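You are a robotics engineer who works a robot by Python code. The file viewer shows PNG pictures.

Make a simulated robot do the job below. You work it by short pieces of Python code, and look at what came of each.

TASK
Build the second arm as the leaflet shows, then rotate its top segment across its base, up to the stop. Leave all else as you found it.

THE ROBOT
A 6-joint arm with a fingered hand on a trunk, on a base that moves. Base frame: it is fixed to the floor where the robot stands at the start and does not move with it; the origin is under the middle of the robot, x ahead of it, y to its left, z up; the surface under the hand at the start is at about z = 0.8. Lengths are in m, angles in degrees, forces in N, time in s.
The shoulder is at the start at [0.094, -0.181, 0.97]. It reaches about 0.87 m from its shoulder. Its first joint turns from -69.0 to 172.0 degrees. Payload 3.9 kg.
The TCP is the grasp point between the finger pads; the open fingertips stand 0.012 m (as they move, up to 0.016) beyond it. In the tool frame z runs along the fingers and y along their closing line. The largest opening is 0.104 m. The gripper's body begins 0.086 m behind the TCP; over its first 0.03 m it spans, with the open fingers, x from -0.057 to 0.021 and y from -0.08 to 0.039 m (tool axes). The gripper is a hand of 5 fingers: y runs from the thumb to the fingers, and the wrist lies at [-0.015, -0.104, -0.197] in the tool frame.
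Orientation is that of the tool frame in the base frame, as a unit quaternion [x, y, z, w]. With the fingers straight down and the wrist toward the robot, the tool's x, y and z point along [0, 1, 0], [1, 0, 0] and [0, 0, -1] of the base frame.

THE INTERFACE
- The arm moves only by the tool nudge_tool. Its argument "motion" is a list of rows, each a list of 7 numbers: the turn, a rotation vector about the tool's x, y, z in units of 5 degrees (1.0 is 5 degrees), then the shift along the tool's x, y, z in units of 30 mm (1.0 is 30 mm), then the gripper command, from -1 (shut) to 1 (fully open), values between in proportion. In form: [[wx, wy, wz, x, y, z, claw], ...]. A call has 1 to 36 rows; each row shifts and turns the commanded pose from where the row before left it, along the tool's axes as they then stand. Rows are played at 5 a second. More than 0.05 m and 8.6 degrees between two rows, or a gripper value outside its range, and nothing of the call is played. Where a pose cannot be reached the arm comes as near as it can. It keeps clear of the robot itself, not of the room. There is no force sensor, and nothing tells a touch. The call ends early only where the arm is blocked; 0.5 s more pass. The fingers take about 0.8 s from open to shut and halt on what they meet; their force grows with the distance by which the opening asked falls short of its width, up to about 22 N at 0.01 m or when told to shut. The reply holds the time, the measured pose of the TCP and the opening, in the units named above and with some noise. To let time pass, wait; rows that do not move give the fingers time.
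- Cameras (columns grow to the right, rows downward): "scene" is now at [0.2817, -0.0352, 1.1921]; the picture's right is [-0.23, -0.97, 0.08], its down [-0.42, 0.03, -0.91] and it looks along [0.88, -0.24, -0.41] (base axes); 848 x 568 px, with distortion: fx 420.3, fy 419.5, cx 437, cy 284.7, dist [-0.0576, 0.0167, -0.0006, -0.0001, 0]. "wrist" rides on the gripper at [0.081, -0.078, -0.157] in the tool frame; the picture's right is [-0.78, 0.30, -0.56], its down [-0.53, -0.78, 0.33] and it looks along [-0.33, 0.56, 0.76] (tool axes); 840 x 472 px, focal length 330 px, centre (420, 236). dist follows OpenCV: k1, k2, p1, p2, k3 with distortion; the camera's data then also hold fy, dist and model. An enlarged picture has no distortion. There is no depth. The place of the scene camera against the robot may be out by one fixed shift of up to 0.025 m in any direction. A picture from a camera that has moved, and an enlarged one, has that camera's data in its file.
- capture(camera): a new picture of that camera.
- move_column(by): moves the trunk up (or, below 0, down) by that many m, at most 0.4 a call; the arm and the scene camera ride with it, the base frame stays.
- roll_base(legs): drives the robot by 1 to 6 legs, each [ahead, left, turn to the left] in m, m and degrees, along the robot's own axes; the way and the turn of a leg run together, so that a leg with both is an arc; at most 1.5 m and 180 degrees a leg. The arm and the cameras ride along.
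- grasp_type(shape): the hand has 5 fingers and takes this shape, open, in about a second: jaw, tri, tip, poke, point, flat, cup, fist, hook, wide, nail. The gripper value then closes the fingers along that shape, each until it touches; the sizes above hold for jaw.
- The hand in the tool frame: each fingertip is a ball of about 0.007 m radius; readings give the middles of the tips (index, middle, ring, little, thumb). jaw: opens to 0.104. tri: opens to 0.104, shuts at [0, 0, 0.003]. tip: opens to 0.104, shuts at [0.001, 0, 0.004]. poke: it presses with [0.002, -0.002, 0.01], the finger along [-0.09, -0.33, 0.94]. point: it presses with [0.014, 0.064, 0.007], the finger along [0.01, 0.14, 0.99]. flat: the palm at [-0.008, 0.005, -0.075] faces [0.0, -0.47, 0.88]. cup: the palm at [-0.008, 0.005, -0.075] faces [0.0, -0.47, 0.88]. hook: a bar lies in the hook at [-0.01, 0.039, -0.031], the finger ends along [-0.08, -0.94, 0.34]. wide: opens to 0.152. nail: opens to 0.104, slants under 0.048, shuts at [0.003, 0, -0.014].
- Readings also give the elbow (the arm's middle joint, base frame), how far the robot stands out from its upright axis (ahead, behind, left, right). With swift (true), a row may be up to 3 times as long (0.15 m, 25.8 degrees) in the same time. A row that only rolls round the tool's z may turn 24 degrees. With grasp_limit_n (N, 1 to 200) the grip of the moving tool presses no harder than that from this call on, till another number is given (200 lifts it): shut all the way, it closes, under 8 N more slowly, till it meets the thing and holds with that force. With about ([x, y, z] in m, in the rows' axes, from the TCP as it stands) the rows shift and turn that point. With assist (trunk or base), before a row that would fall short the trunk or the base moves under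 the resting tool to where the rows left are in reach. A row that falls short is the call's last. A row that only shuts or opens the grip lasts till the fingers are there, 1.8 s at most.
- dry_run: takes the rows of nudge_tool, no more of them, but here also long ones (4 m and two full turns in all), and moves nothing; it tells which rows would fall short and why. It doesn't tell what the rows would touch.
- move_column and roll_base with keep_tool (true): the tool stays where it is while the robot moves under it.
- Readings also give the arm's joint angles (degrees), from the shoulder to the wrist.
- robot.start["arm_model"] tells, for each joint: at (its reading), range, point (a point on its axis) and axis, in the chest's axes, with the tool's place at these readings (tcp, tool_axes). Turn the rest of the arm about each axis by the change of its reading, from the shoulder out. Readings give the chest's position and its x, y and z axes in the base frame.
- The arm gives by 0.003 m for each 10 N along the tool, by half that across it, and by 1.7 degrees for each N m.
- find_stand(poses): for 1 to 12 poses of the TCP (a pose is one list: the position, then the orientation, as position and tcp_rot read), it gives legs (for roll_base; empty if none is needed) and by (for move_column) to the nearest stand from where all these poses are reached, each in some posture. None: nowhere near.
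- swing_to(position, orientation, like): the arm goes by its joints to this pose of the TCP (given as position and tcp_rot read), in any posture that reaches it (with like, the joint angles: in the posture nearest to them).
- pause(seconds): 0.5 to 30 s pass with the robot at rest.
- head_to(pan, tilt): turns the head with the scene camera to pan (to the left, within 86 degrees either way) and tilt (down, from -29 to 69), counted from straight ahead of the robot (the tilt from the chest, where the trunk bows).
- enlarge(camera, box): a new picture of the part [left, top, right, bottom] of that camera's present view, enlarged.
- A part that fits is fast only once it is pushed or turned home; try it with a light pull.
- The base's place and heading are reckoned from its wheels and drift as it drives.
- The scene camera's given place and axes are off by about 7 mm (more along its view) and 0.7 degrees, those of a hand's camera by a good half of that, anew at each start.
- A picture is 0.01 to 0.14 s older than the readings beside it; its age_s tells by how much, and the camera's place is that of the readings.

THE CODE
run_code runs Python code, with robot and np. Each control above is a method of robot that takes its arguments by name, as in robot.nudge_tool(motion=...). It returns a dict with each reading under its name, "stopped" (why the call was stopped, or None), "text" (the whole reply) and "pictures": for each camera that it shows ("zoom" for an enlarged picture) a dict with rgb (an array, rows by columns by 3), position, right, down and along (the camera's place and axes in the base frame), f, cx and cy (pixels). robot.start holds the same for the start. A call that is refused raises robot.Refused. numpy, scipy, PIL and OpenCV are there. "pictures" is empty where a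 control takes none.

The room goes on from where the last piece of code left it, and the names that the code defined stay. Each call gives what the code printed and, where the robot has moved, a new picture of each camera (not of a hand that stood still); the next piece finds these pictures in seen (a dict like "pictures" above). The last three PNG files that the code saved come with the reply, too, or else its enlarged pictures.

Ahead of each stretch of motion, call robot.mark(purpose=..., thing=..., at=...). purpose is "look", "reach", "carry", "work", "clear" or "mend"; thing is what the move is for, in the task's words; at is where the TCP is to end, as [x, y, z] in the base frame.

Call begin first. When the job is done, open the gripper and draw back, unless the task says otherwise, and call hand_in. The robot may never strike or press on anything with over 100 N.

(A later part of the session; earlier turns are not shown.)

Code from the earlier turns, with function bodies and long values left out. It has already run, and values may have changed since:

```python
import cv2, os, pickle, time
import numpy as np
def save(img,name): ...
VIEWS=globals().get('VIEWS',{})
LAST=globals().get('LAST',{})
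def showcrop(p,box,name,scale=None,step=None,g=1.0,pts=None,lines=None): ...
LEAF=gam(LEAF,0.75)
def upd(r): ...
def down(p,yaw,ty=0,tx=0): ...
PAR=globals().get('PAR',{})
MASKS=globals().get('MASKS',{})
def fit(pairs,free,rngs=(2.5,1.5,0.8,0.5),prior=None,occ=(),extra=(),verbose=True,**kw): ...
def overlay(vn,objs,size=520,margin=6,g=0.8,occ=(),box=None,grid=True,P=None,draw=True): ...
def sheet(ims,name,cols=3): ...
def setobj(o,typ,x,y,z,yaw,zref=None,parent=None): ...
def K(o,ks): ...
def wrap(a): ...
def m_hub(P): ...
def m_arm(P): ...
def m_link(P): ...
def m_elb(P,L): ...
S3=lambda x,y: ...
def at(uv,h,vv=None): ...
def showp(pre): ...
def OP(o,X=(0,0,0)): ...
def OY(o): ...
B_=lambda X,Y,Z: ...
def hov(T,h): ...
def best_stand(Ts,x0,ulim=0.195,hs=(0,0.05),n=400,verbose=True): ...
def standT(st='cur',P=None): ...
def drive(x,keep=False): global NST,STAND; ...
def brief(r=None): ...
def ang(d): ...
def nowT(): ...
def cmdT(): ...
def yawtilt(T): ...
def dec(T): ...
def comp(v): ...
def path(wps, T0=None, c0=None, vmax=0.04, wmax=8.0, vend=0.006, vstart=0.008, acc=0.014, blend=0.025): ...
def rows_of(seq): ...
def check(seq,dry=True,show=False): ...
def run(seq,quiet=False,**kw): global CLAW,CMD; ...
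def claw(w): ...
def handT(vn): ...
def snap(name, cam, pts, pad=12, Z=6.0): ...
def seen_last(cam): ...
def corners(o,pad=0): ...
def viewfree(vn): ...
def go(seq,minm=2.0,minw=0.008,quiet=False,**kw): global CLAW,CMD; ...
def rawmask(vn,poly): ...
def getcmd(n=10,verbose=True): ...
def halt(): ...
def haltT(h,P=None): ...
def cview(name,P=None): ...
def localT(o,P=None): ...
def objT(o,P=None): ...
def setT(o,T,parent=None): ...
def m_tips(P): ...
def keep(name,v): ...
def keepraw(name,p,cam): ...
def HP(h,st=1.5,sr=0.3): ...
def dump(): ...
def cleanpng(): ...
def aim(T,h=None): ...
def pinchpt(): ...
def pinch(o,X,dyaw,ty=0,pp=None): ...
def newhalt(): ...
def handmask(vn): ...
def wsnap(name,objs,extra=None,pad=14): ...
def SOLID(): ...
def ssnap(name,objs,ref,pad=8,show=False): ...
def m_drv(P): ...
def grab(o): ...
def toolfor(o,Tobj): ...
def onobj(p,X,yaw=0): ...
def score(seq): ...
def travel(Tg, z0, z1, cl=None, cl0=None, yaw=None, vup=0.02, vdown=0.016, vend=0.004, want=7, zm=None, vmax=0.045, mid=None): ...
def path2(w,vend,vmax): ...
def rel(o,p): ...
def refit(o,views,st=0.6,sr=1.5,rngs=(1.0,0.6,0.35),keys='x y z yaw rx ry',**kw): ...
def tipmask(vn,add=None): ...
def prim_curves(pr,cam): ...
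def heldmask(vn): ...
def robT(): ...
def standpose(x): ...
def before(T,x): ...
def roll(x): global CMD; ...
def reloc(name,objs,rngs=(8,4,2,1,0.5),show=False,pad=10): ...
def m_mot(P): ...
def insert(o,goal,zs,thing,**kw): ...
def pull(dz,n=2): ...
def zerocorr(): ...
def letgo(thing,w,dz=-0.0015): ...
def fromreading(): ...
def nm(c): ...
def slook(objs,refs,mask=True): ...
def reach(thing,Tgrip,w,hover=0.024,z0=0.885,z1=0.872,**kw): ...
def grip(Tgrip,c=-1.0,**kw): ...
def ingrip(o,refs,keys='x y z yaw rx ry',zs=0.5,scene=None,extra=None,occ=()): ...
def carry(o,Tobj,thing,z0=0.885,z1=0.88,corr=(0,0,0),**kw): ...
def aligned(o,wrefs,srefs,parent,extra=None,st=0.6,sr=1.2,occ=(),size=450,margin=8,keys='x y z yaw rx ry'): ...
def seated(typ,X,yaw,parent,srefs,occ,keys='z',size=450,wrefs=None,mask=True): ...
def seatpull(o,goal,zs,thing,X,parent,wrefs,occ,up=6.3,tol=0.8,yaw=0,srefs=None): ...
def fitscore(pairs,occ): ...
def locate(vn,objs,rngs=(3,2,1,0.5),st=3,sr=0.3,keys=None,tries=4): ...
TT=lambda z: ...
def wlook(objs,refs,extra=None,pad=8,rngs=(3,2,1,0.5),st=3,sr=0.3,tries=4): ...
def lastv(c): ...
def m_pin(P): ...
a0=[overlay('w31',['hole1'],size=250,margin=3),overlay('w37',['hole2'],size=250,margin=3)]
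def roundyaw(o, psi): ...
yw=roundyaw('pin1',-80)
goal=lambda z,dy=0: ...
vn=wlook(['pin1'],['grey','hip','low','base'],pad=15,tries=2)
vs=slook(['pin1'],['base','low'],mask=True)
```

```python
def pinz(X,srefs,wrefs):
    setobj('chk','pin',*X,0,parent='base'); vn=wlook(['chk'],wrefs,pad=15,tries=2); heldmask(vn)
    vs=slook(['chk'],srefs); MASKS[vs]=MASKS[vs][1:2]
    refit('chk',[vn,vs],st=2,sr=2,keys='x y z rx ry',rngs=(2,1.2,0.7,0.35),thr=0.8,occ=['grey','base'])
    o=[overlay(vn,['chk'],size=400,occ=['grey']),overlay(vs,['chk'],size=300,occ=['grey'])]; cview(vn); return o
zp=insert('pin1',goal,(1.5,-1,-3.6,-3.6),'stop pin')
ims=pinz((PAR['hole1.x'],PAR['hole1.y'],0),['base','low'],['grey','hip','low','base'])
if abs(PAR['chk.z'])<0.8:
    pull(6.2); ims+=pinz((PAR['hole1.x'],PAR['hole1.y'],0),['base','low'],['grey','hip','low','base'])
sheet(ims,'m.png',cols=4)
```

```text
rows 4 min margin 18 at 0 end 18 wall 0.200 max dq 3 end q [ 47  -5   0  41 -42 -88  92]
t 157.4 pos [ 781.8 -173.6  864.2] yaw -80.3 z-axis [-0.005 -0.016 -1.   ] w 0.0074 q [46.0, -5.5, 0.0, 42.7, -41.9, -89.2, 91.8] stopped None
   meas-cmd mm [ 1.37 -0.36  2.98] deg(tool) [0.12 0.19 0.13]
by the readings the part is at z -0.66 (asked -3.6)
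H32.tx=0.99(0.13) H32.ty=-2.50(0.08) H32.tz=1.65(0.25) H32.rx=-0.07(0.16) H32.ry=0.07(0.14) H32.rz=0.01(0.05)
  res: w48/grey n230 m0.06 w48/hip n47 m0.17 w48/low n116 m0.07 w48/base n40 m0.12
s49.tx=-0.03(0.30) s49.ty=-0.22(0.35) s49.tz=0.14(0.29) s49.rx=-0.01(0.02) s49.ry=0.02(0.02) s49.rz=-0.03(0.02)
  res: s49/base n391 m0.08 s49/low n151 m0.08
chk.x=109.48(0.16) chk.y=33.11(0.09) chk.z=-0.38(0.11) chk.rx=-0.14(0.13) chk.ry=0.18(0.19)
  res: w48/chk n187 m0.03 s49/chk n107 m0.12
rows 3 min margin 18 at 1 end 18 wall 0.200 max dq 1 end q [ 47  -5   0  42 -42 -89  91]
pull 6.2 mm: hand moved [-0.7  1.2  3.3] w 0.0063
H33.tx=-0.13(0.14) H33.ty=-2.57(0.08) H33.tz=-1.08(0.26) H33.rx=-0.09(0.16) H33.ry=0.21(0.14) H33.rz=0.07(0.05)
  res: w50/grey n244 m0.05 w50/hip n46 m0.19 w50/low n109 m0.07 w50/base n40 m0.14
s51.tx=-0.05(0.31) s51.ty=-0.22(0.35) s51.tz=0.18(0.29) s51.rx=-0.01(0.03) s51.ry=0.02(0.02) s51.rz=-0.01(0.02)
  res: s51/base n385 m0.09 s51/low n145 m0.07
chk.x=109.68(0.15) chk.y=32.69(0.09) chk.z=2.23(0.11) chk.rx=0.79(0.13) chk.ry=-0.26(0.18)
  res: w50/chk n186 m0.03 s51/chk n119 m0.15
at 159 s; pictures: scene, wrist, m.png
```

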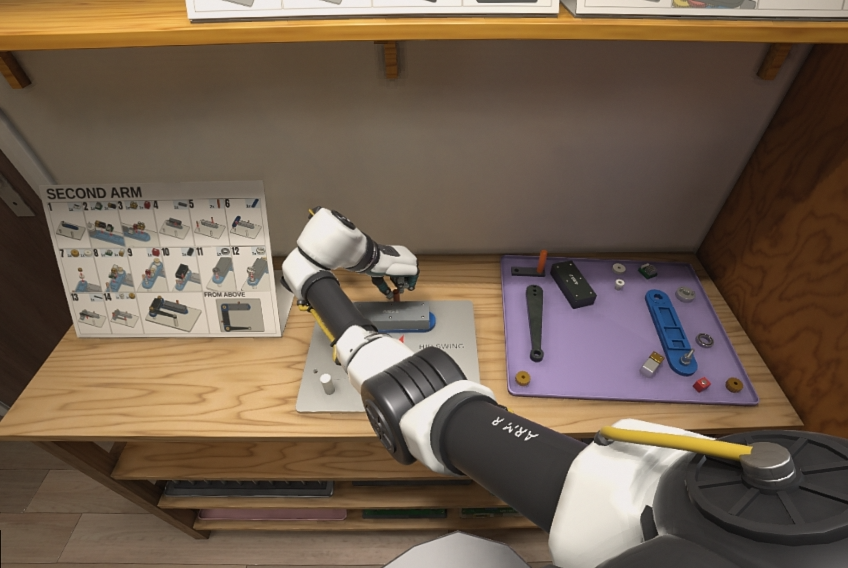

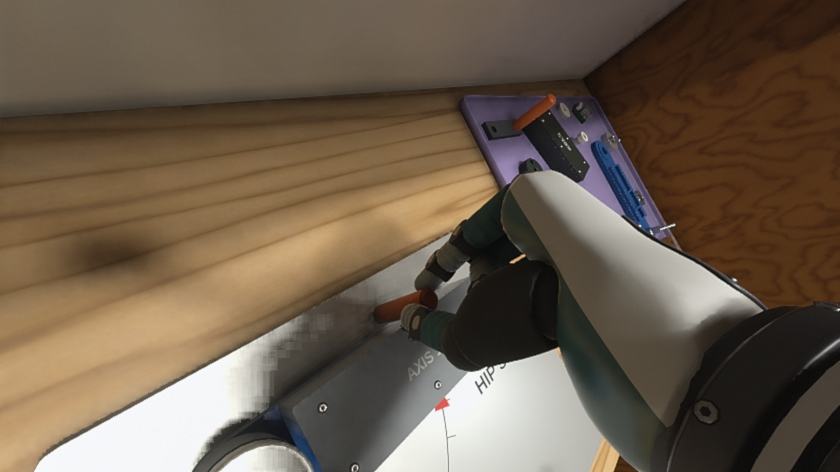

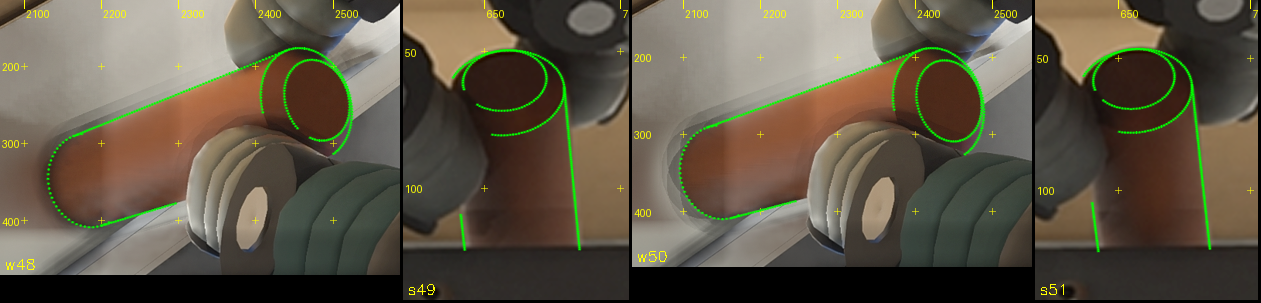

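```python
cview('w46')
zp=insert('pin1',goal,(0.5,-2,-4.5,-7.2,-7.2),'stop pin')
ims=pinz((PAR['hole1.x'],PAR['hole1.y'],0),['base','low'],['grey','hip','low','base'])
pull(9.6,n=3); ims+=pinz((PAR['hole1.x'],PAR['hole1.y'],0),['base','low'],['grey','hip','low','base'])
sheet(ims,'m.png',cols=4)
```

```text
rows 5 min margin 18 at 0 end 18 wall 0.200 max dq 2 end q [ 46  -5   0  40 -42 -88  93]
t 159.9 pos [ 782.7 -175.3  863.8] yaw -80.5 z-axis [-0.002 -0.018 -1.   ] w 0.0067 q [46.3, -5.4, 0.0, 41.9, -41.9, -88.7, 92.2] stopped None
   meas-cmd mm [ 2.27 -2.06  6.18] deg(tool) [-0.01  0.29  0.24]
by the readings the part is at z -0.66 (asked -7.2)
H34.tx=1.99(0.13) H34.ty=-3.00(0.08) H34.tz=4.49(0.25) H34.rx=-0.12(0.16) H34.ry=-0.03(0.14) H34.rz=-0.03(0.05)
  res: w52/grey n224 m0.07 w52/hip n44 m0.15 w52/low n112 m0.08 w52/base n40 m0.11
s53.tx=-0.06(0.31) s53.ty=-0.26(0.34) s53.tz=0.29(0.29) s53.rx=-0.02(0.03) s53.ry=0.02(0.02) s53.rz=-0.00(0.02)
  res: s53/base n399 m0.11 s53/low n156 m0.08
chk.x=109.64(0.16) chk.y=32.82(0.09) chk.z=-0.40(0.11) chk.rx=-0.25(0.13) chk.ry=-0.12(0.20)
  res: w52/chk n184 m0.04 s53/chk n103 m0.16
rows 4 min margin 18 at 3 end 18 wall 0.200 max dq 2 end q [ 47  -5   0  41 -41 -89  92]
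pull 9.6 mm: hand moved [-2.1  1.2  3.1] w 0.0052
H35.tx=0.70(0.13) H35.ty=-3.25(0.08) H35.tz=-1.45(0.25) H35.rx=-0.03(0.16) H35.ry=0.21(0.13) H35.rz=0.05(0.06)
  res: w54/grey n237 m0.05 w54/hip n46 m0.15 w54/low n106 m0.07 w54/base n40 m0.15
s55.tx=-0.09(0.31) s55.ty=-0.22(0.35) s55.tz=0.26(0.29) s55.rx=-0.01(0.03) s55.ry=0.02(0.02) s55.rz=0.00(0.02)
  res: s55/base n388 m0.10 s55/low n158 m0.08
chk.x=110.39(0.37) chk.y=32.76(0.14) chk.z=-0.21(0.53) chk.rx=0.23(0.28) chk.ry=-0.98(0.42)
  res: w54/chk n134 m0.08 s55/chk n48 m0.26
at 161 s; pictures: scene, wrist, m.png
```

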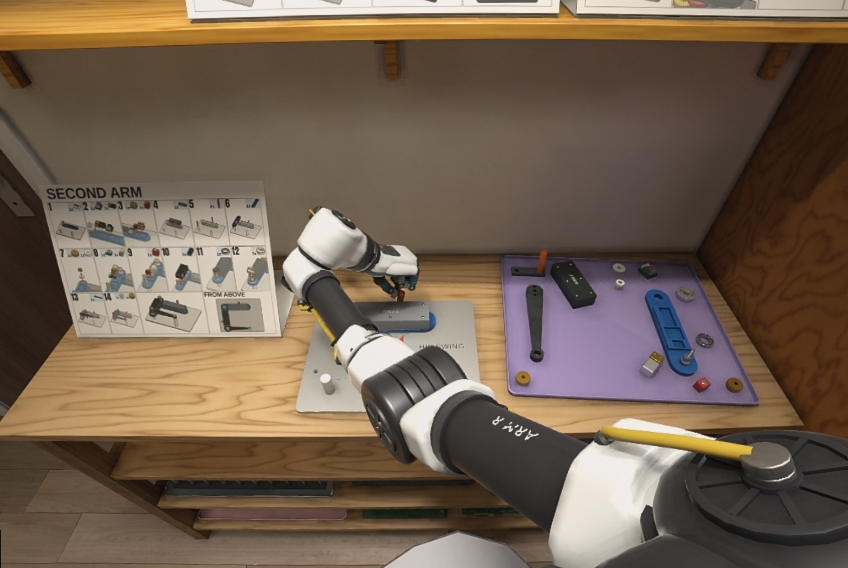

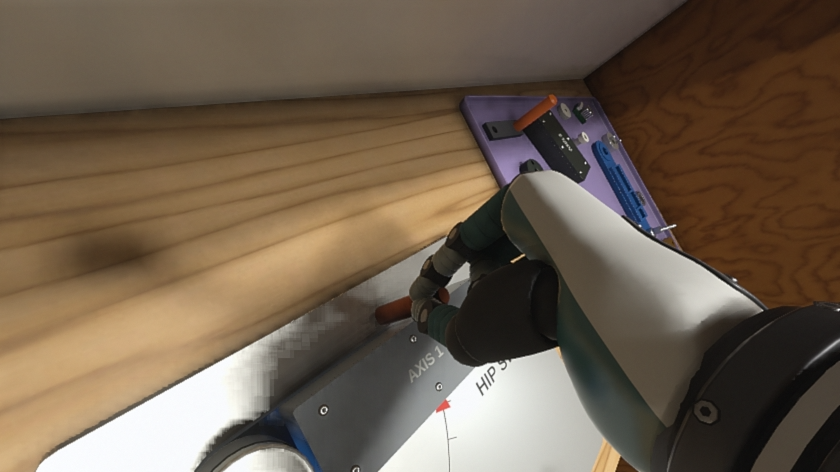

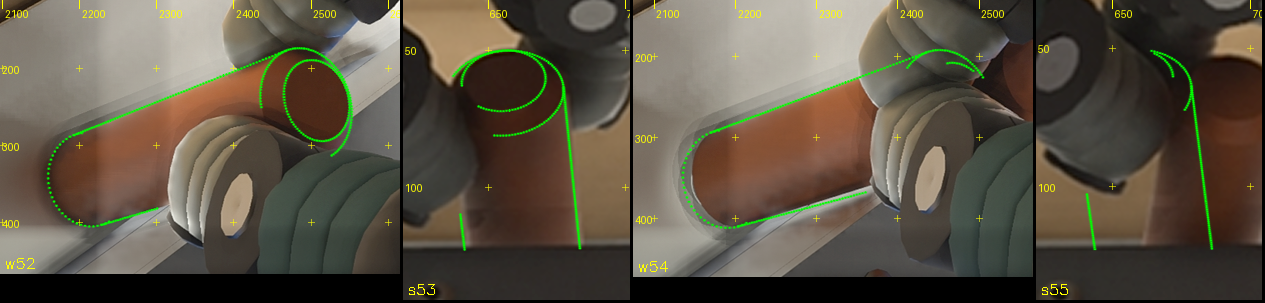

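```python
vn=lastv('w'); vs=lastv('s'); print(LAST['fingertips'])
MASKS[vs]=[]
setobj('chk','pin',110.5,33,1.2,0,parent='base'); PAR['chk.ry']=11
tipmask(vs); MASKS[vs]=MASKS[vs][1:2]; handmask(vn)
refit('chk',[vn,vs],st=2,sr=5,keys='x y z rx ry',rngs=(2,1.2,0.7,0.35),thr=0.8,occ=['grey'])
a1=overlay(vn,['chk','hole1'],size=700,margin=12,occ=['grey']); a2=overlay(vs,['chk'],size=600,margin=18,occ=['grey'])
lf=cv2.resize(LEAF[0:140,2330:2490],None,fx=3,fy=3,interpolation=cv2.INTER_CUBIC)
sheet([a1,a2,lf],'m.png')
```

```text
[[0.0045, 0.0, 0.0022], [-0.0088, -0.002, -0.0585], [-0.0262, -0.0041, -0.0654], [-0.037, -0.005, -0.0712], [-0.0019, -0.0065, 0.0014]]
chk.x=110.05(0.19) chk.y=32.74(0.10) chk.z=1.56(0.17) chk.rx=2.20(0.19) chk.ry=11.29(0.24)
  res: w54/chk n126 m0.08 s55/chk n120 m0.11
at 161 s; pictures: m.png
```

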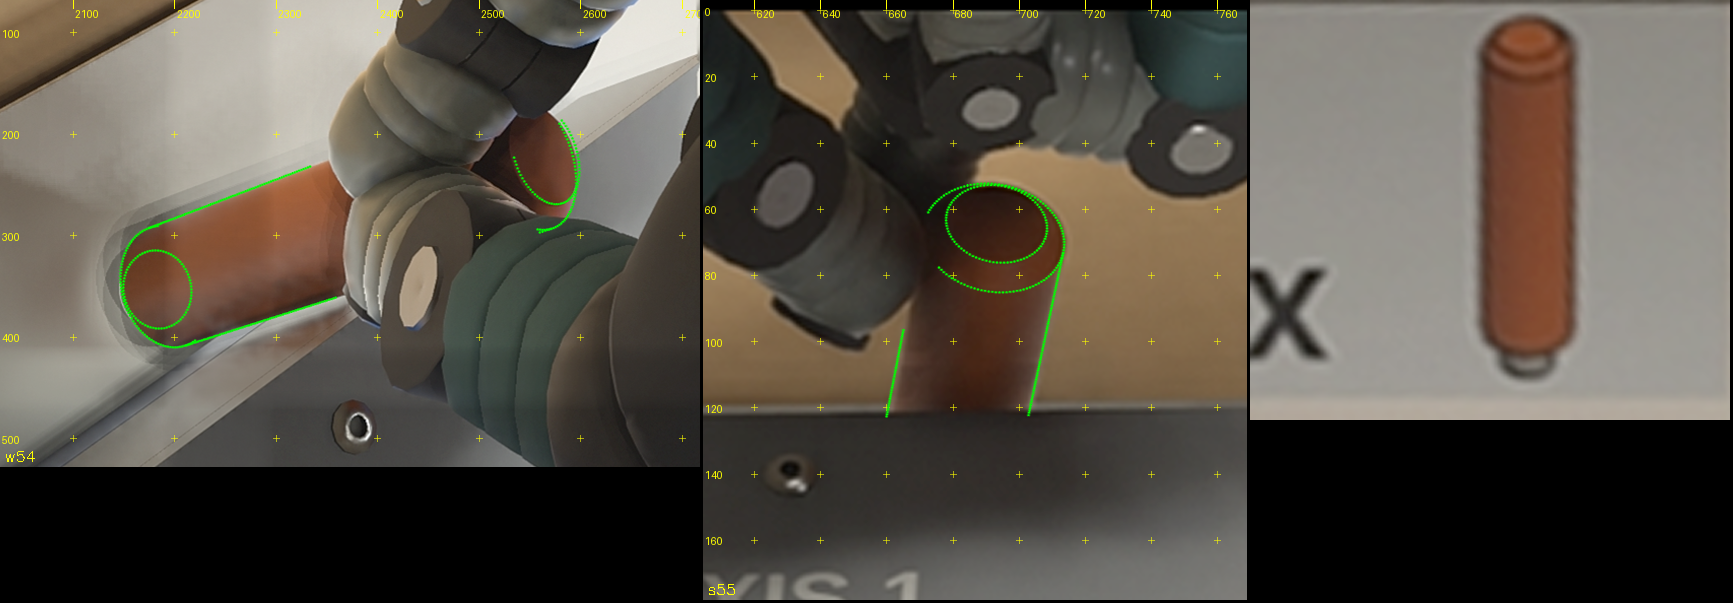

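```python
showcrop(VIEWS['r3'],[70,30,630,235],'a.png',scale=2.8,step=0)
save(np.hstack([cv2.resize(LEAF[170:470,2020:2480],None,fx=1.6,fy=1.6,interpolation=cv2.INTER_CUBIC),cv2.resize(LEAF[900:1200,100:400],None,fx=1.6,fy=1.6,interpolation=cv2.INTER_CUBIC),cv2.resize(LEAF[1540:1840,510:850],None,fx=1.6,fy=1.6,interpolation=cv2.INTER_CUBIC)]),'b.png')
```

```text
at 161 s; pictures: a.png, b.png
```

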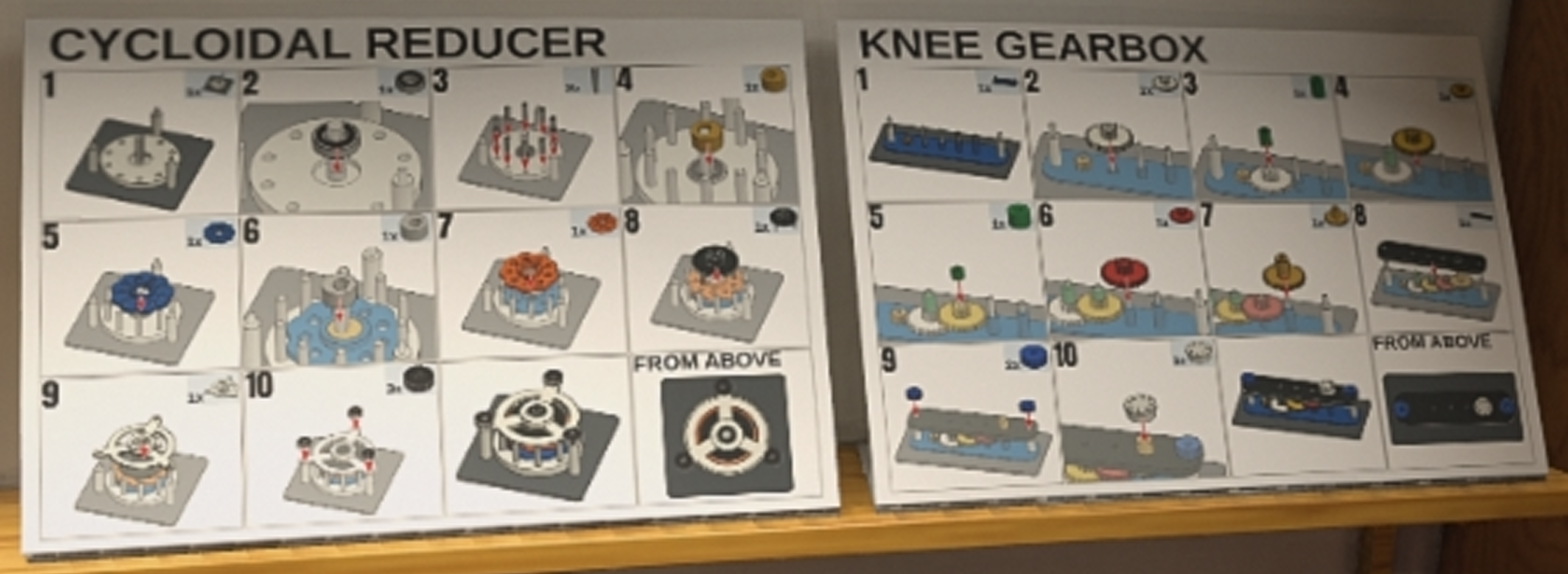

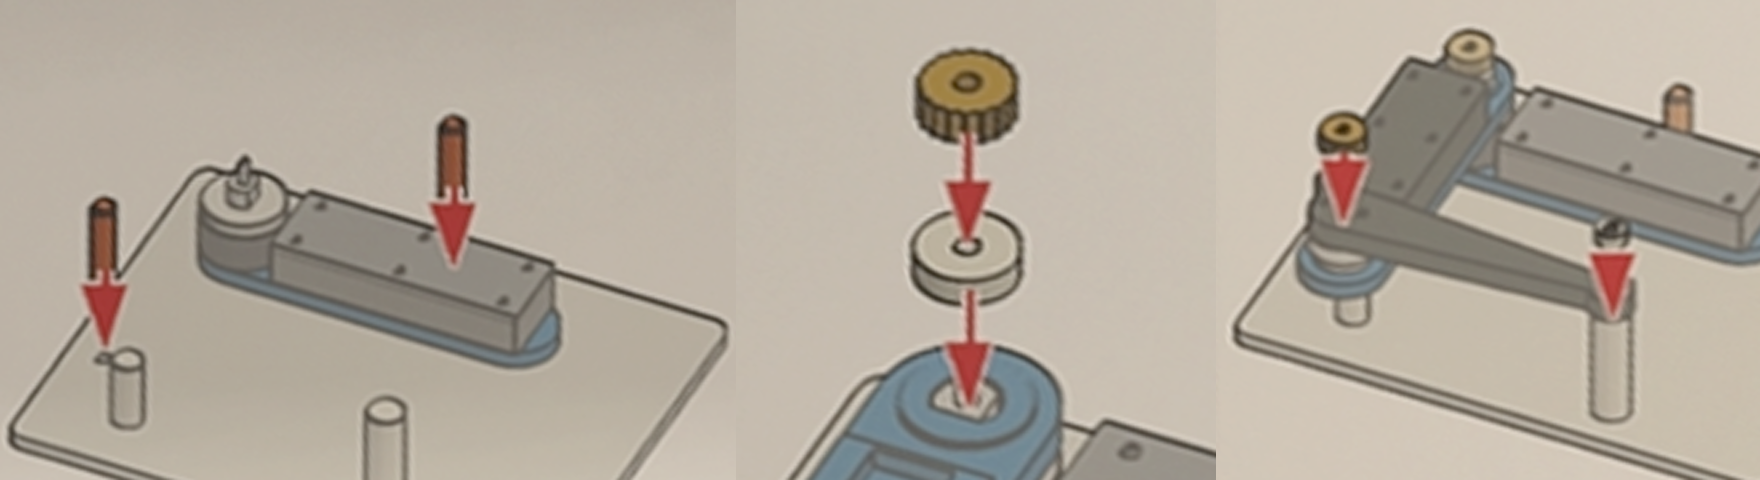

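```python
robot.mark(purpose='mend',thing='stop pin',at=[float(x) for x in hov(cmdT(),0.035)[:3,3]])
T0=cmdT()
seq=[(T0,claw(0.010)),(T0,claw(0.020)),(T0,claw(0.032))]+[(hov(T0,d_),claw(0.036)) for d_ in (0.004,0.012,0.024,0.034,0.038)]
r=go(seq)
r=upd(robot.grasp_type(shape='tri')); CLAW=1.0; print(r['fingertips'],r['width'])
setobj('chk','pin',109.6,33,-0.3,0,parent='base')
vn=wlook(['chk'],['grey','hip','low','base'],pad=15,tries=2)
vs=slook(['chk'],['base','low'],mask=False)
sheet([overlay(vn,['chk'],size=500,margin=14,occ=['grey']),overlay(vs,['chk'],size=500,margin=18,occ=['grey'])],'m.png')
```

```text
rows 8 min margin 17 at 7 end 17 wall 0.200 max dq 2 end q [ 47  -6   0  48 -42 -94  87]
t 164.2 pos [ 781.  -175.4  903.8] yaw -80.2 z-axis [-0.009 -0.017 -1.   ] w 0.0372 q [46.5, -5.7, 0.0, 49.6, -42.1, -94.8, 86.9] stopped None
   meas-cmd mm [ 0.57 -2.16 -1.42] deg(tool) [ 0.14 -0.04  0.01]
[[0.0073, 0.0563, 0.0034], [-0.0091, 0.0505, 0.0035], [-0.0252, -0.0071, -0.0549], [-0.0356, -0.0074, -0.062], [0.0007, -0.0589, 0.0017]] 0.0993
H36.tx=0.37(0.16) H36.ty=-3.40(0.14) H36.tz=-2.32(0.19) H36.rx=-0.11(0.13) H36.ry=0.12(0.12) H36.rz=0.13(0.05)
  res: w56/grey n292 m0.04 w56/hip n51 m0.16 w56/low n115 m0.04 w56/base n39 m0.19
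s57.tx=-0.01(0.31) s57.ty=-0.23(0.34) s57.tz=0.17(0.29) s57.rx=-0.01(0.03) s57.ry=0.02(0.02) s57.rz=-0.01(0.02)
  res: s57/base n392 m0.09 s57/low n162 m0.10
at 165 s; pictures: scene, wrist, m.png
```

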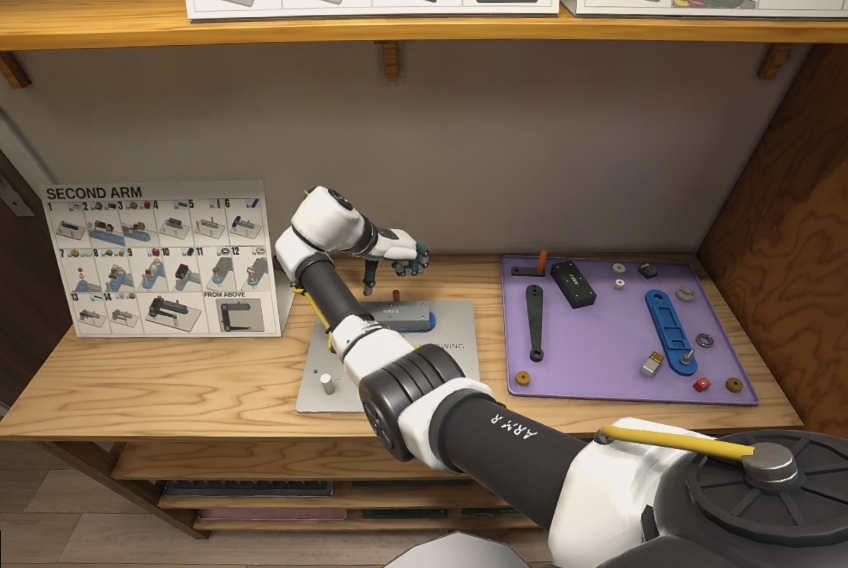

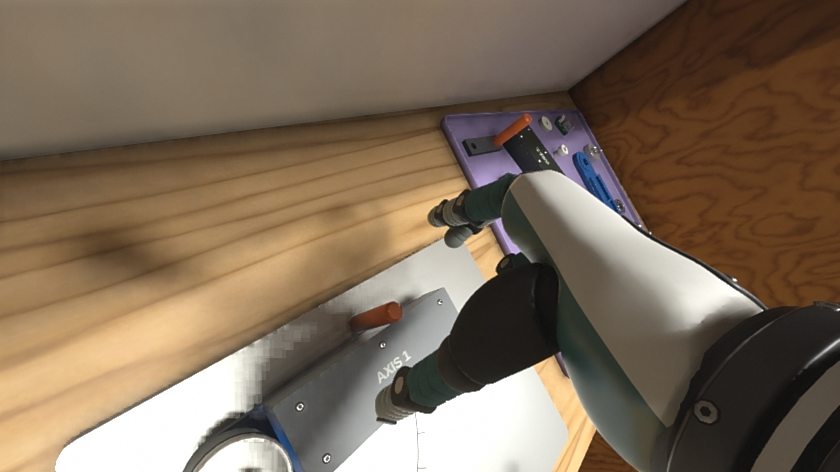

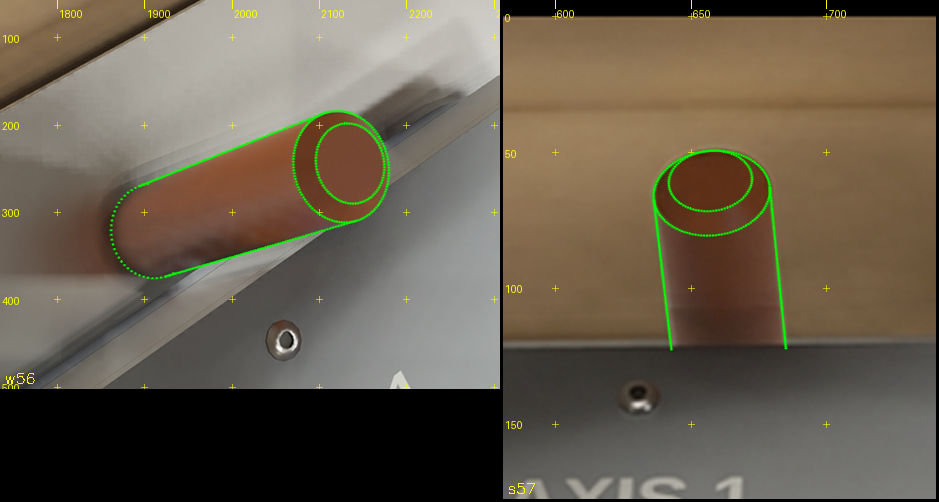

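```python
refit('chk',[vn,vs],st=1,sr=1,keys='x y z rx ry',rngs=(0.7,0.35),thr=0.8,occ=['grey']); cview(vn)
setobj('pin1','pin',109.55,32.95,-0.2,0,parent='base')
PT=(-0.0005,0.0,0.0035)
Tc=down(OP('pin1',(0,0,49)),40); Tc[:3,3]-=Tc[:3,:3]@np.array(PT)
robot.mark(purpose='mend',thing='stop pin',at=[float(x) for x in Tc[:3,3]])
r=go(path([(aim(hov(Tc,0.022)),claw(0.028))],vend=0.004)); print(r['fingertips'])
vn=wlook(['pin1'],['grey','hip','low','base'],pad=15,tries=3)
vs=slook(['pin1'],['base','low'],mask=False)
sheet([overlay(vn,['pin1'],size=500,margin=24,occ=['grey']),overlay(vs,['pin1'],size=500,margin=28,occ=['grey'])],'m.png'); cview(vn);
```

```text
chk.x=109.49(0.21) chk.y=33.08(0.09) chk.z=-0.28(0.11) chk.rx=0.11(0.12) chk.ry=-0.02(0.24)
  res: w56/chk n239 m0.03 s57/chk n147 m0.15
rows 18 min margin 17 at 0 end 35 wall 0.161 max dq 8 end q [ 35  15   0  76  35 -80 -35]
t 169.0 pos [ 779.7 -172.9  886.9] yaw 40.0 z-axis [ 0.002 -0.001 -1.   ] w 0.0286 q [34.5, 14.8, 0.0, 77.2, 34.5, -80.6, -34.8] stopped None
   meas-cmd mm [ 0.6  -2.28  0.43] deg(tool) [ 0.12 -0.11 -0.09]
[[0.0084, 0.0204, 0.0039], [-0.0088, 0.0221, 0.0039], [-0.0252, -0.0071, -0.0549], [-0.0356, -0.0074, -0.062], [-0.0001, -0.0222, 0.0029]]
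H37.tx=1.20(0.07) H37.ty=-3.49(0.07) H37.tz=-0.65(0.11) H37.rx=-0.15(0.06) H37.ry=-0.22(0.07) H37.rz=0.17(0.03)
  res: w58/grey n436 m0.06 w58/hip n208 m0.12 w58/low n195 m0.07 w58/base n71 m0.07
s59.tx=0.08(0.23) s59.ty=-0.21(0.29) s59.tz=-0.28(0.28) s59.rx=-0.00(0.02) s59.ry=0.02(0.02) s59.rz=-0.00(0.02)
  res: s59/base n587 m0.08 s59/low n248 m0.06
at 169 s; pictures: scene, wrist, m.png
```

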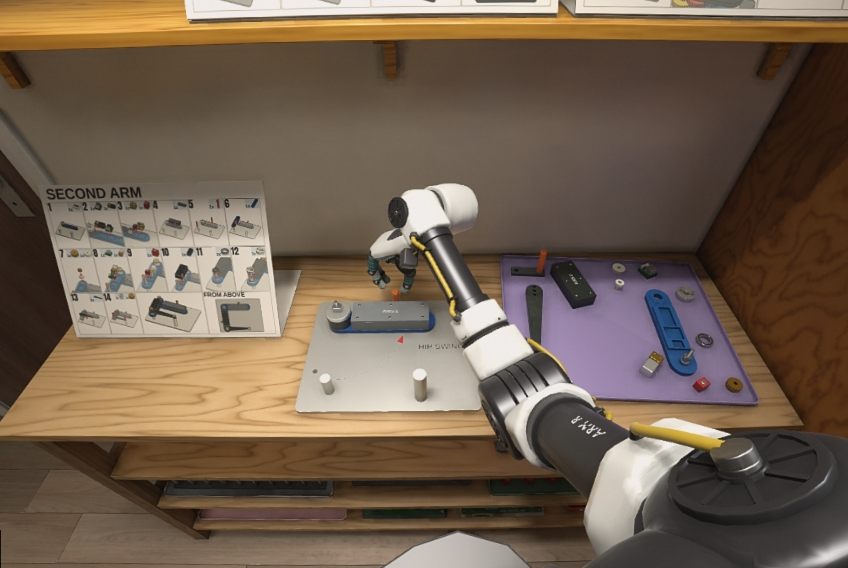

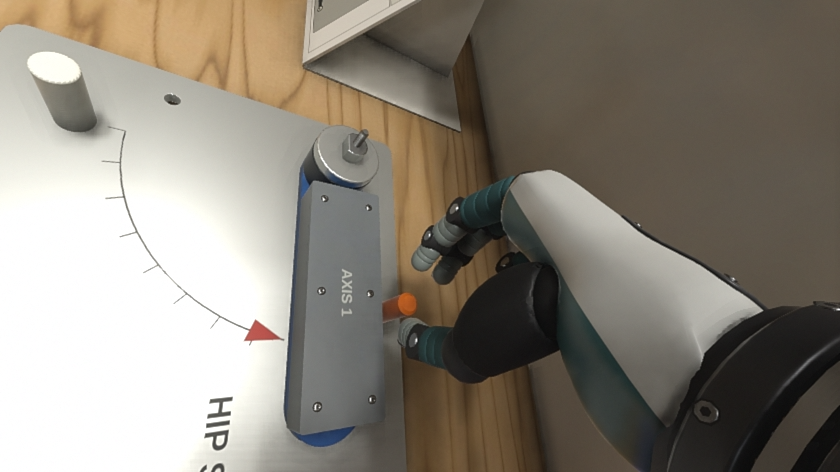

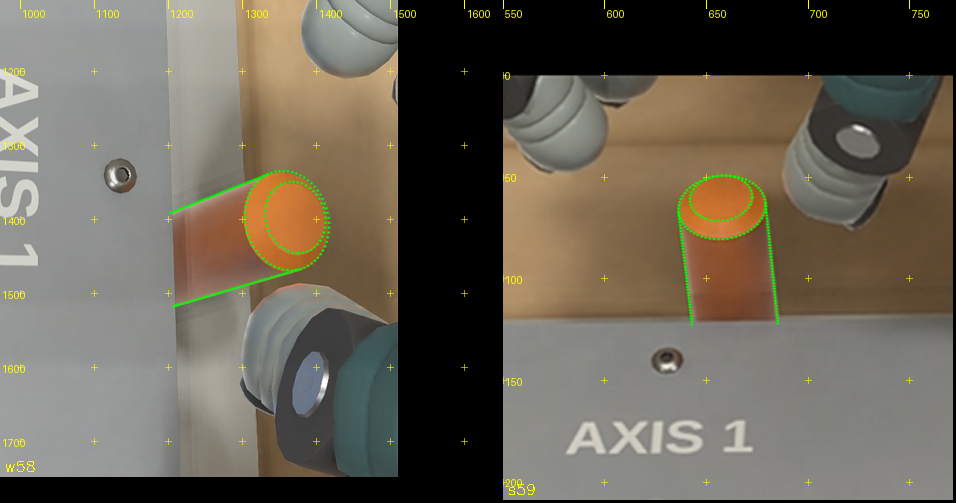

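```python
PT=(0.0003,0.001,0.0035)
Tc=down(OP('pin1',(0,0,48)),40); Tc[:3,3]-=Tc[:3,:3]@np.array(PT)
r=grip(Tc); print(r['fingertips'])
def pinlook():
    setobj('chk','pin',109.55,32.95,-0.2,0,parent='base')
    vn=wlook(['chk'],['grey','hip','low','base'],pad=15,tries=2); heldmask(vn)
    vs=slook(['chk'],['base','low','grey'],mask=True); MASKS[vs]=MASKS[vs][:2]
    refit('chk',[vn,vs],st=1.5,sr=2,keys='x y z rx ry',rngs=(2,1.2,0.7,0.35),thr=0.8,occ=['grey'])
    o=[overlay(vn,['chk'],size=400,margin=12,occ=['grey']),overlay(vs,['chk'],size=400,margin=16,occ=['grey'])]; cview(vn); return o
sheet(pinlook(),'m.png')
```

```text
rows 4 min margin 36 at 0 end 38 wall 0.160 max dq 2 end q [ 34  15   0  73  35 -77 -37]
t 171.3 pos [ 779.2 -173.5  862.8] yaw 40.0 z-axis [-0.005  0.003 -1.   ] w 0.006 q [33.9, 14.5, 0.0, 73.8, 34.9, -77.5, -36.5] stopped None
   meas-cmd mm [ 1.18 -1.71  1.  ] deg(tool) [ 0.07  0.06 -0.13]
tips [0.0082, 0.0084, 0.0037] [0.0001, -0.0125, 0.0033]
[[0.0082, 0.0084, 0.0037], [-0.0075, 0.0091, 0.0048], [-0.0245, -0.0069, -0.0576], [-0.0361, -0.0082, -0.0631], [0.0001, -0.0125, 0.0033]]
H38.tx=0.99(0.05) H38.ty=-2.95(0.06) H38.tz=-0.28(0.11) H38.rx=0.07(0.07) H38.ry=-0.07(0.07) H38.rz=0.13(0.03)
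  res: w60/grey n432 m0.06 w60/hip n206 m0.09 w60/low n196 m0.06 w60/base n65 m0.11
s61.tx=0.09(0.23) s61.ty=-0.26(0.29) s61.tz=-0.56(0.26) s61.rx=0.01(0.02) s61.ry=0.01(0.02) s61.rz=-0.01(0.02)
  res: s61/base n587 m0.09 s61/low n248 m0.08 s61/grey n562 m0.18
chk.x=109.89(0.44) chk.y=32.38(0.80) chk.z=0.27(0.52) chk.rx=0.49(0.76) chk.ry=0.42(0.44)
  res: w60/chk n111 m0.04 s61/chk n84 m0.10
at 171 s; pictures: scene, wrist, m.png
```

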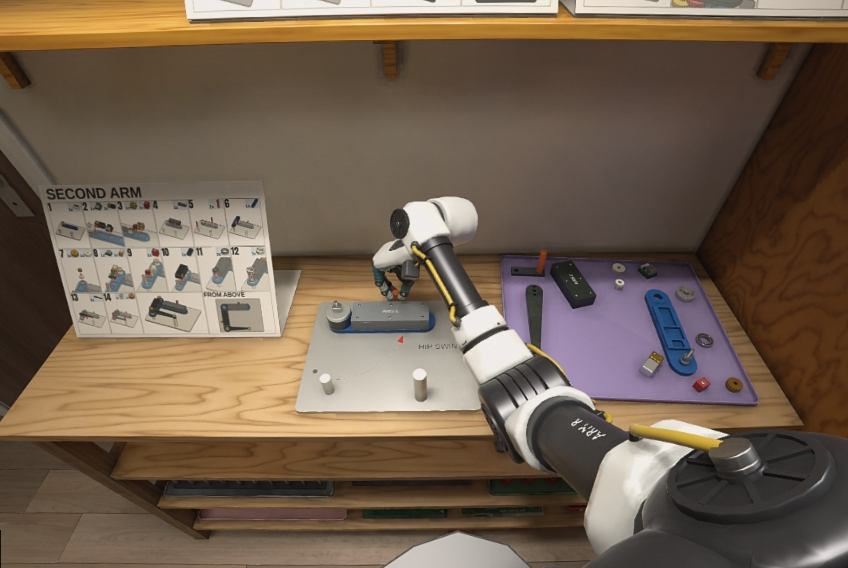

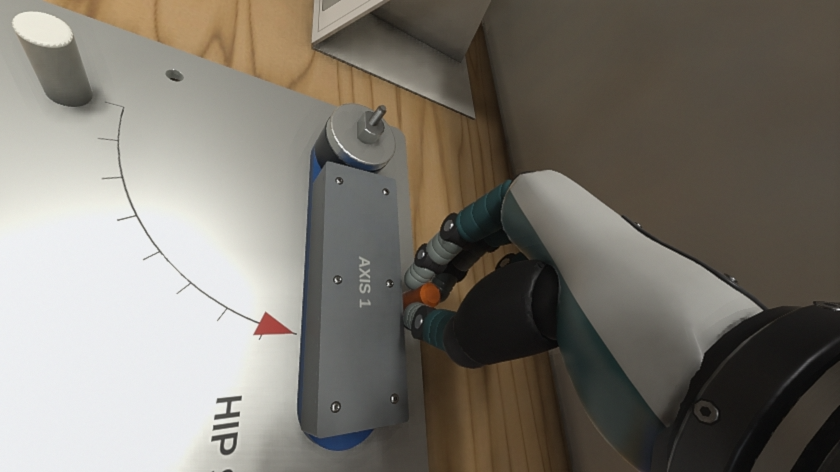

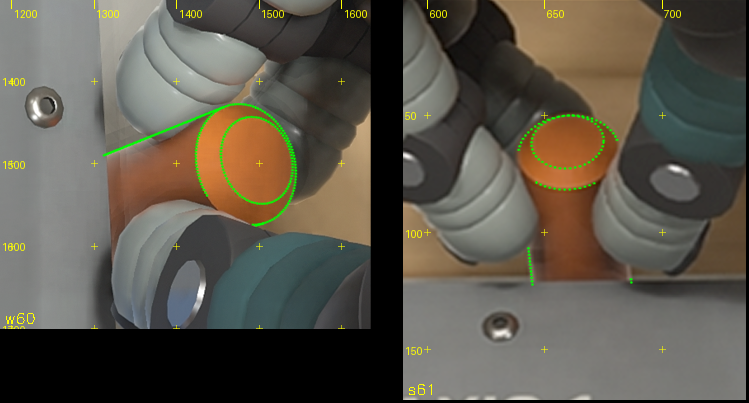

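```python
def pintop(X=(109.55,32.95,-0.2),srefs=('base','low')):
    setobj('chk','pin',*X,0,parent='base'); vs=slook(['chk'],list(srefs),mask=True); MASKS[vs]=MASKS[vs][:2]
    refit('chk',[vs],st=3,keys='x z',rngs=(2.5,1.2,0.7,0.35),thr=0.8,occ=['grey'])
    return [overlay(vs,['chk'],size=350,margin=12,occ=['grey'])]
ims=pintop(); TN=cmdT()
robot.mark(purpose='work',thing='stop pin',at=[float(x) for x in TN[:3,3]])
pull(1.6,n=1); ims+=pintop()
sheet(ims,'m.png')
```

```text
s62.tx=0.01(0.23) s62.ty=-0.20(0.30) s62.tz=-0.24(0.28) s62.rx=0.00(0.02) s62.ry=0.02(0.02) s62.rz=-0.02(0.02)
  res: s62/base n586 m0.09 s62/low n248 m0.06
chk.x=110.13(0.11) chk.z=-0.64(0.13)
  res: s62/chk n84 m0.06
rows 2 min margin 38 at 1 end 38 wall 0.160 max dq 1 end q [ 34  15   0  73  35 -77 -37]
pull 1.6 mm: hand moved [-1.2 -0.2  0.8] w 0.0048
s63.tx=0.05(0.23) s63.ty=-0.20(0.30) s63.tz=-0.15(0.28) s63.rx=-0.00(0.02) s63.ry=0.02(0.02) s63.rz=0.00(0.02)
  res: s63/base n583 m0.08 s63/low n248 m0.07
chk.x=110.47(0.11) chk.z=1.81(0.13)
  res: s63/chk n86 m0.06
at 172 s; pictures: scene, wrist, m.png
```

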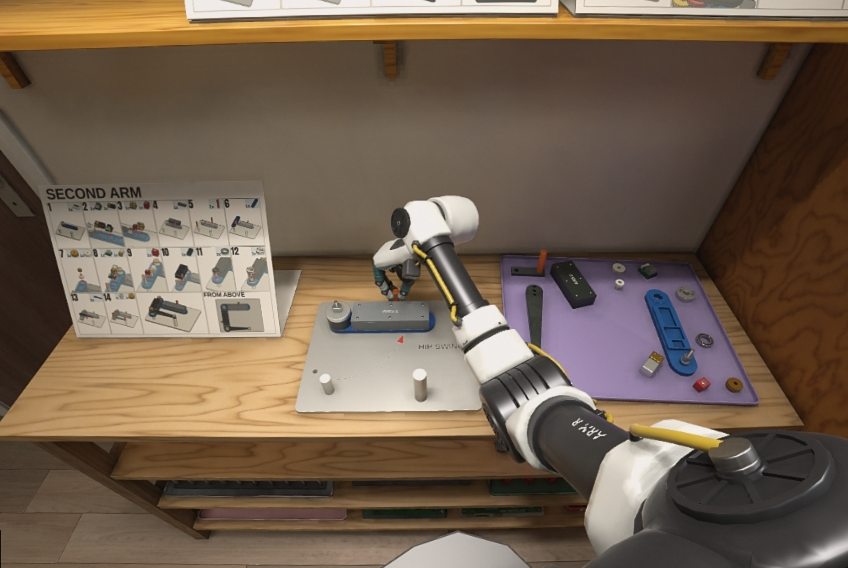

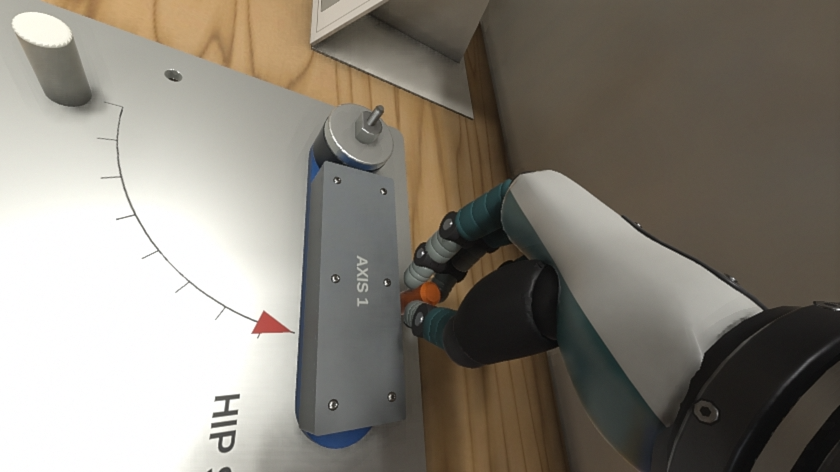

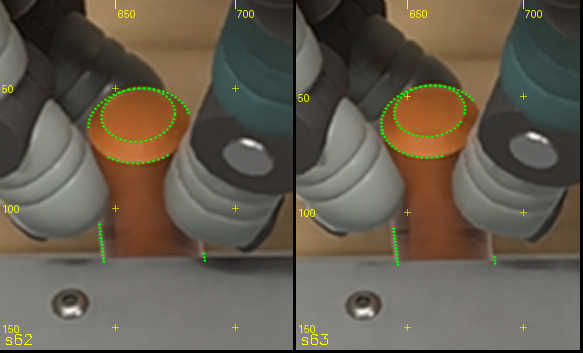

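```python
r=go([(hov(TN,-d_*1e-3),-1.0) for d_ in (0.5,3,5.5,7.5,9.3,9.3,9.3)]); print(r['fingertips'])
ims=pintop()
pull(9.3+1.6,n=3); print(LAST['fingertips']); ims+=pintop()
sheet(ims,'m.png')
```

```text
rows 7 min margin 37 at 4 end 37 wall 0.160 max dq 1 end q [ 34  14   0  71  35 -76 -38]
t 173.5 pos [ 780.2 -172.8  861.2] yaw 40.0 z-axis [ 0.004  0.003 -1.   ] w 0.0045 q [33.9, 14.5, 0.0, 73.1, 35.0, -76.5, -37.1] stopped None
   meas-cmd mm [ 2.18 -1.01  8.7 ] deg(tool) [-0.33 -0.26 -0.13]
[[0.0072, 0.0098, 0.0037], [-0.0094, 0.0073, 0.0041], [-0.0253, -0.0045, -0.0658], [-0.0367, -0.0062, -0.0713], [0.001, -0.0115, 0.0019]]
s64.tx=0.00(0.23) s64.ty=-0.22(0.30) s64.tz=-0.14(0.28) s64.rx=-0.01(0.02) s64.ry=0.02(0.02) s64.rz=0.01(0.02)
  res: s64/base n584 m0.09 s64/low n248 m0.06
chk.x=108.99(0.09) chk.z=-0.48(0.12)
  res: s64/chk n101 m0.04
rows 4 min margin 37 at 0 end 38 wall 0.160 max dq 2 end q [ 35  15   0  72  35 -77 -37]
pull 10.9 mm: hand moved [-2.5  0.3  2.1] w 0.0029
[[0.0102, 0.0134, 0.0057], [-0.0105, -0.0006, -0.0008], [-0.0253, -0.0045, -0.0658], [-0.0367, -0.0062, -0.0713], [-0.0001, -0.0054, 0.0014]]
s65.tx=-0.05(0.23) s65.ty=-0.16(0.30) s65.tz=-0.17(0.28) s65.rx=0.00(0.02) s65.ry=0.02(0.02) s65.rz=-0.00(0.02)
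  res: s65/base n582 m0.09 s65/low n248 m0.06
chk.x=109.91(0.22) chk.z=1.65(0.40)
  res: s65/chk n48 m0.17
at 175 s; pictures: scene, wrist, m.png
```

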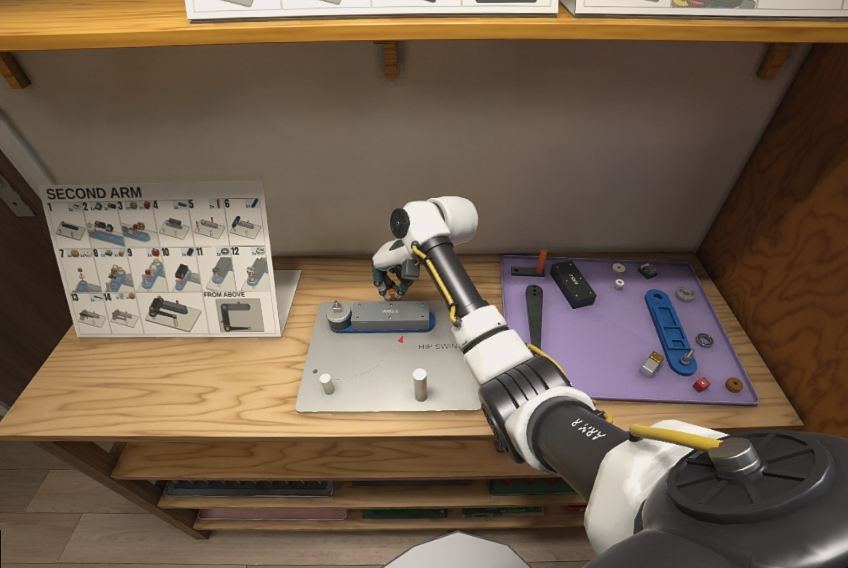

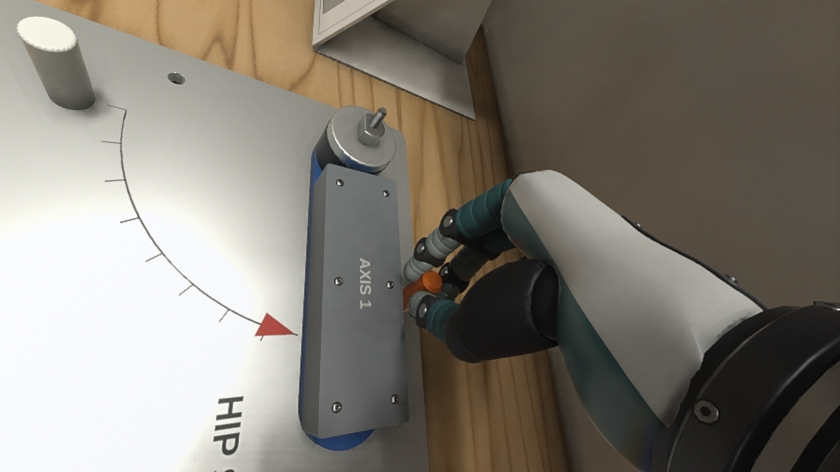

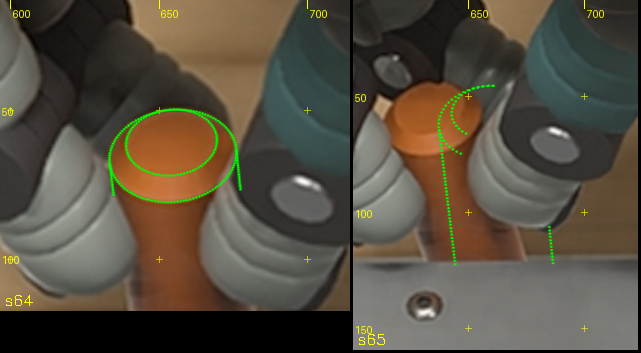

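```python
robot.mark(purpose='mend',thing='stop pin',at=[float(x) for x in TN[:3,3]])
r=go([(TN,claw(0.012)),(TN,claw(0.024)),(TN,claw(0.024))],quiet=True)
ims=pintop()
r=go([(TN,-1.0)],grasp_limit_n=10); print(r['fingertips'])
ims+=pintop()
sheet(ims,'m.png')
```

```text
rows 3 min margin 37 at 0 end 37 wall 0.160 max dq 1 end q [ 34  14   0  73  35 -77 -37]
s66.tx=-0.05(0.23) s66.ty=-0.17(0.30) s66.tz=-0.14(0.28) s66.rx=-0.00(0.02) s66.ry=0.02(0.02) s66.rz=-0.00(0.02)
  res: s66/base n579 m0.09 s66/low n248 m0.06
chk.x=109.31(0.07) chk.z=-0.17(0.11)
  res: s66/chk n147 m0.06
rows 1 min margin 37 at 0 end 37 wall 0.160 max dq 1 end q [ 34  14   0  73  35 -77 -37]
t 177.8 pos [ 778.3 -173.9  863.3] yaw 39.9 z-axis [-0.007  0.003 -1.   ] w 0.0061 q [33.9, 14.6, 0.0, 73.9, 35.0, -77.6, -36.5] stopped None
   meas-cmd mm [ 0.28 -2.11  1.5 ] deg(tool) [ 0.12  0.16 -0.03]
[[0.009, 0.0096, 0.004], [-0.0097, 0.0084, 0.0036], [-0.0244, -0.007, -0.0568], [-0.0364, -0.008, -0.0636], [-0.0006, -0.0123, 0.002]]
s67.tx=-0.04(0.23) s67.ty=-0.15(0.30) s67.tz=-0.12(0.28) s67.rx=-0.00(0.02) s67.ry=0.02(0.02) s67.rz=0.01(0.02)
  res: s67/base n583 m0.10 s67/low n248 m0.05
chk.x=109.94(0.11) chk.z=-1.20(0.15)
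  res: s67/chk n96 m0.13
at 178 s; pictures: scene, wrist, m.png
```

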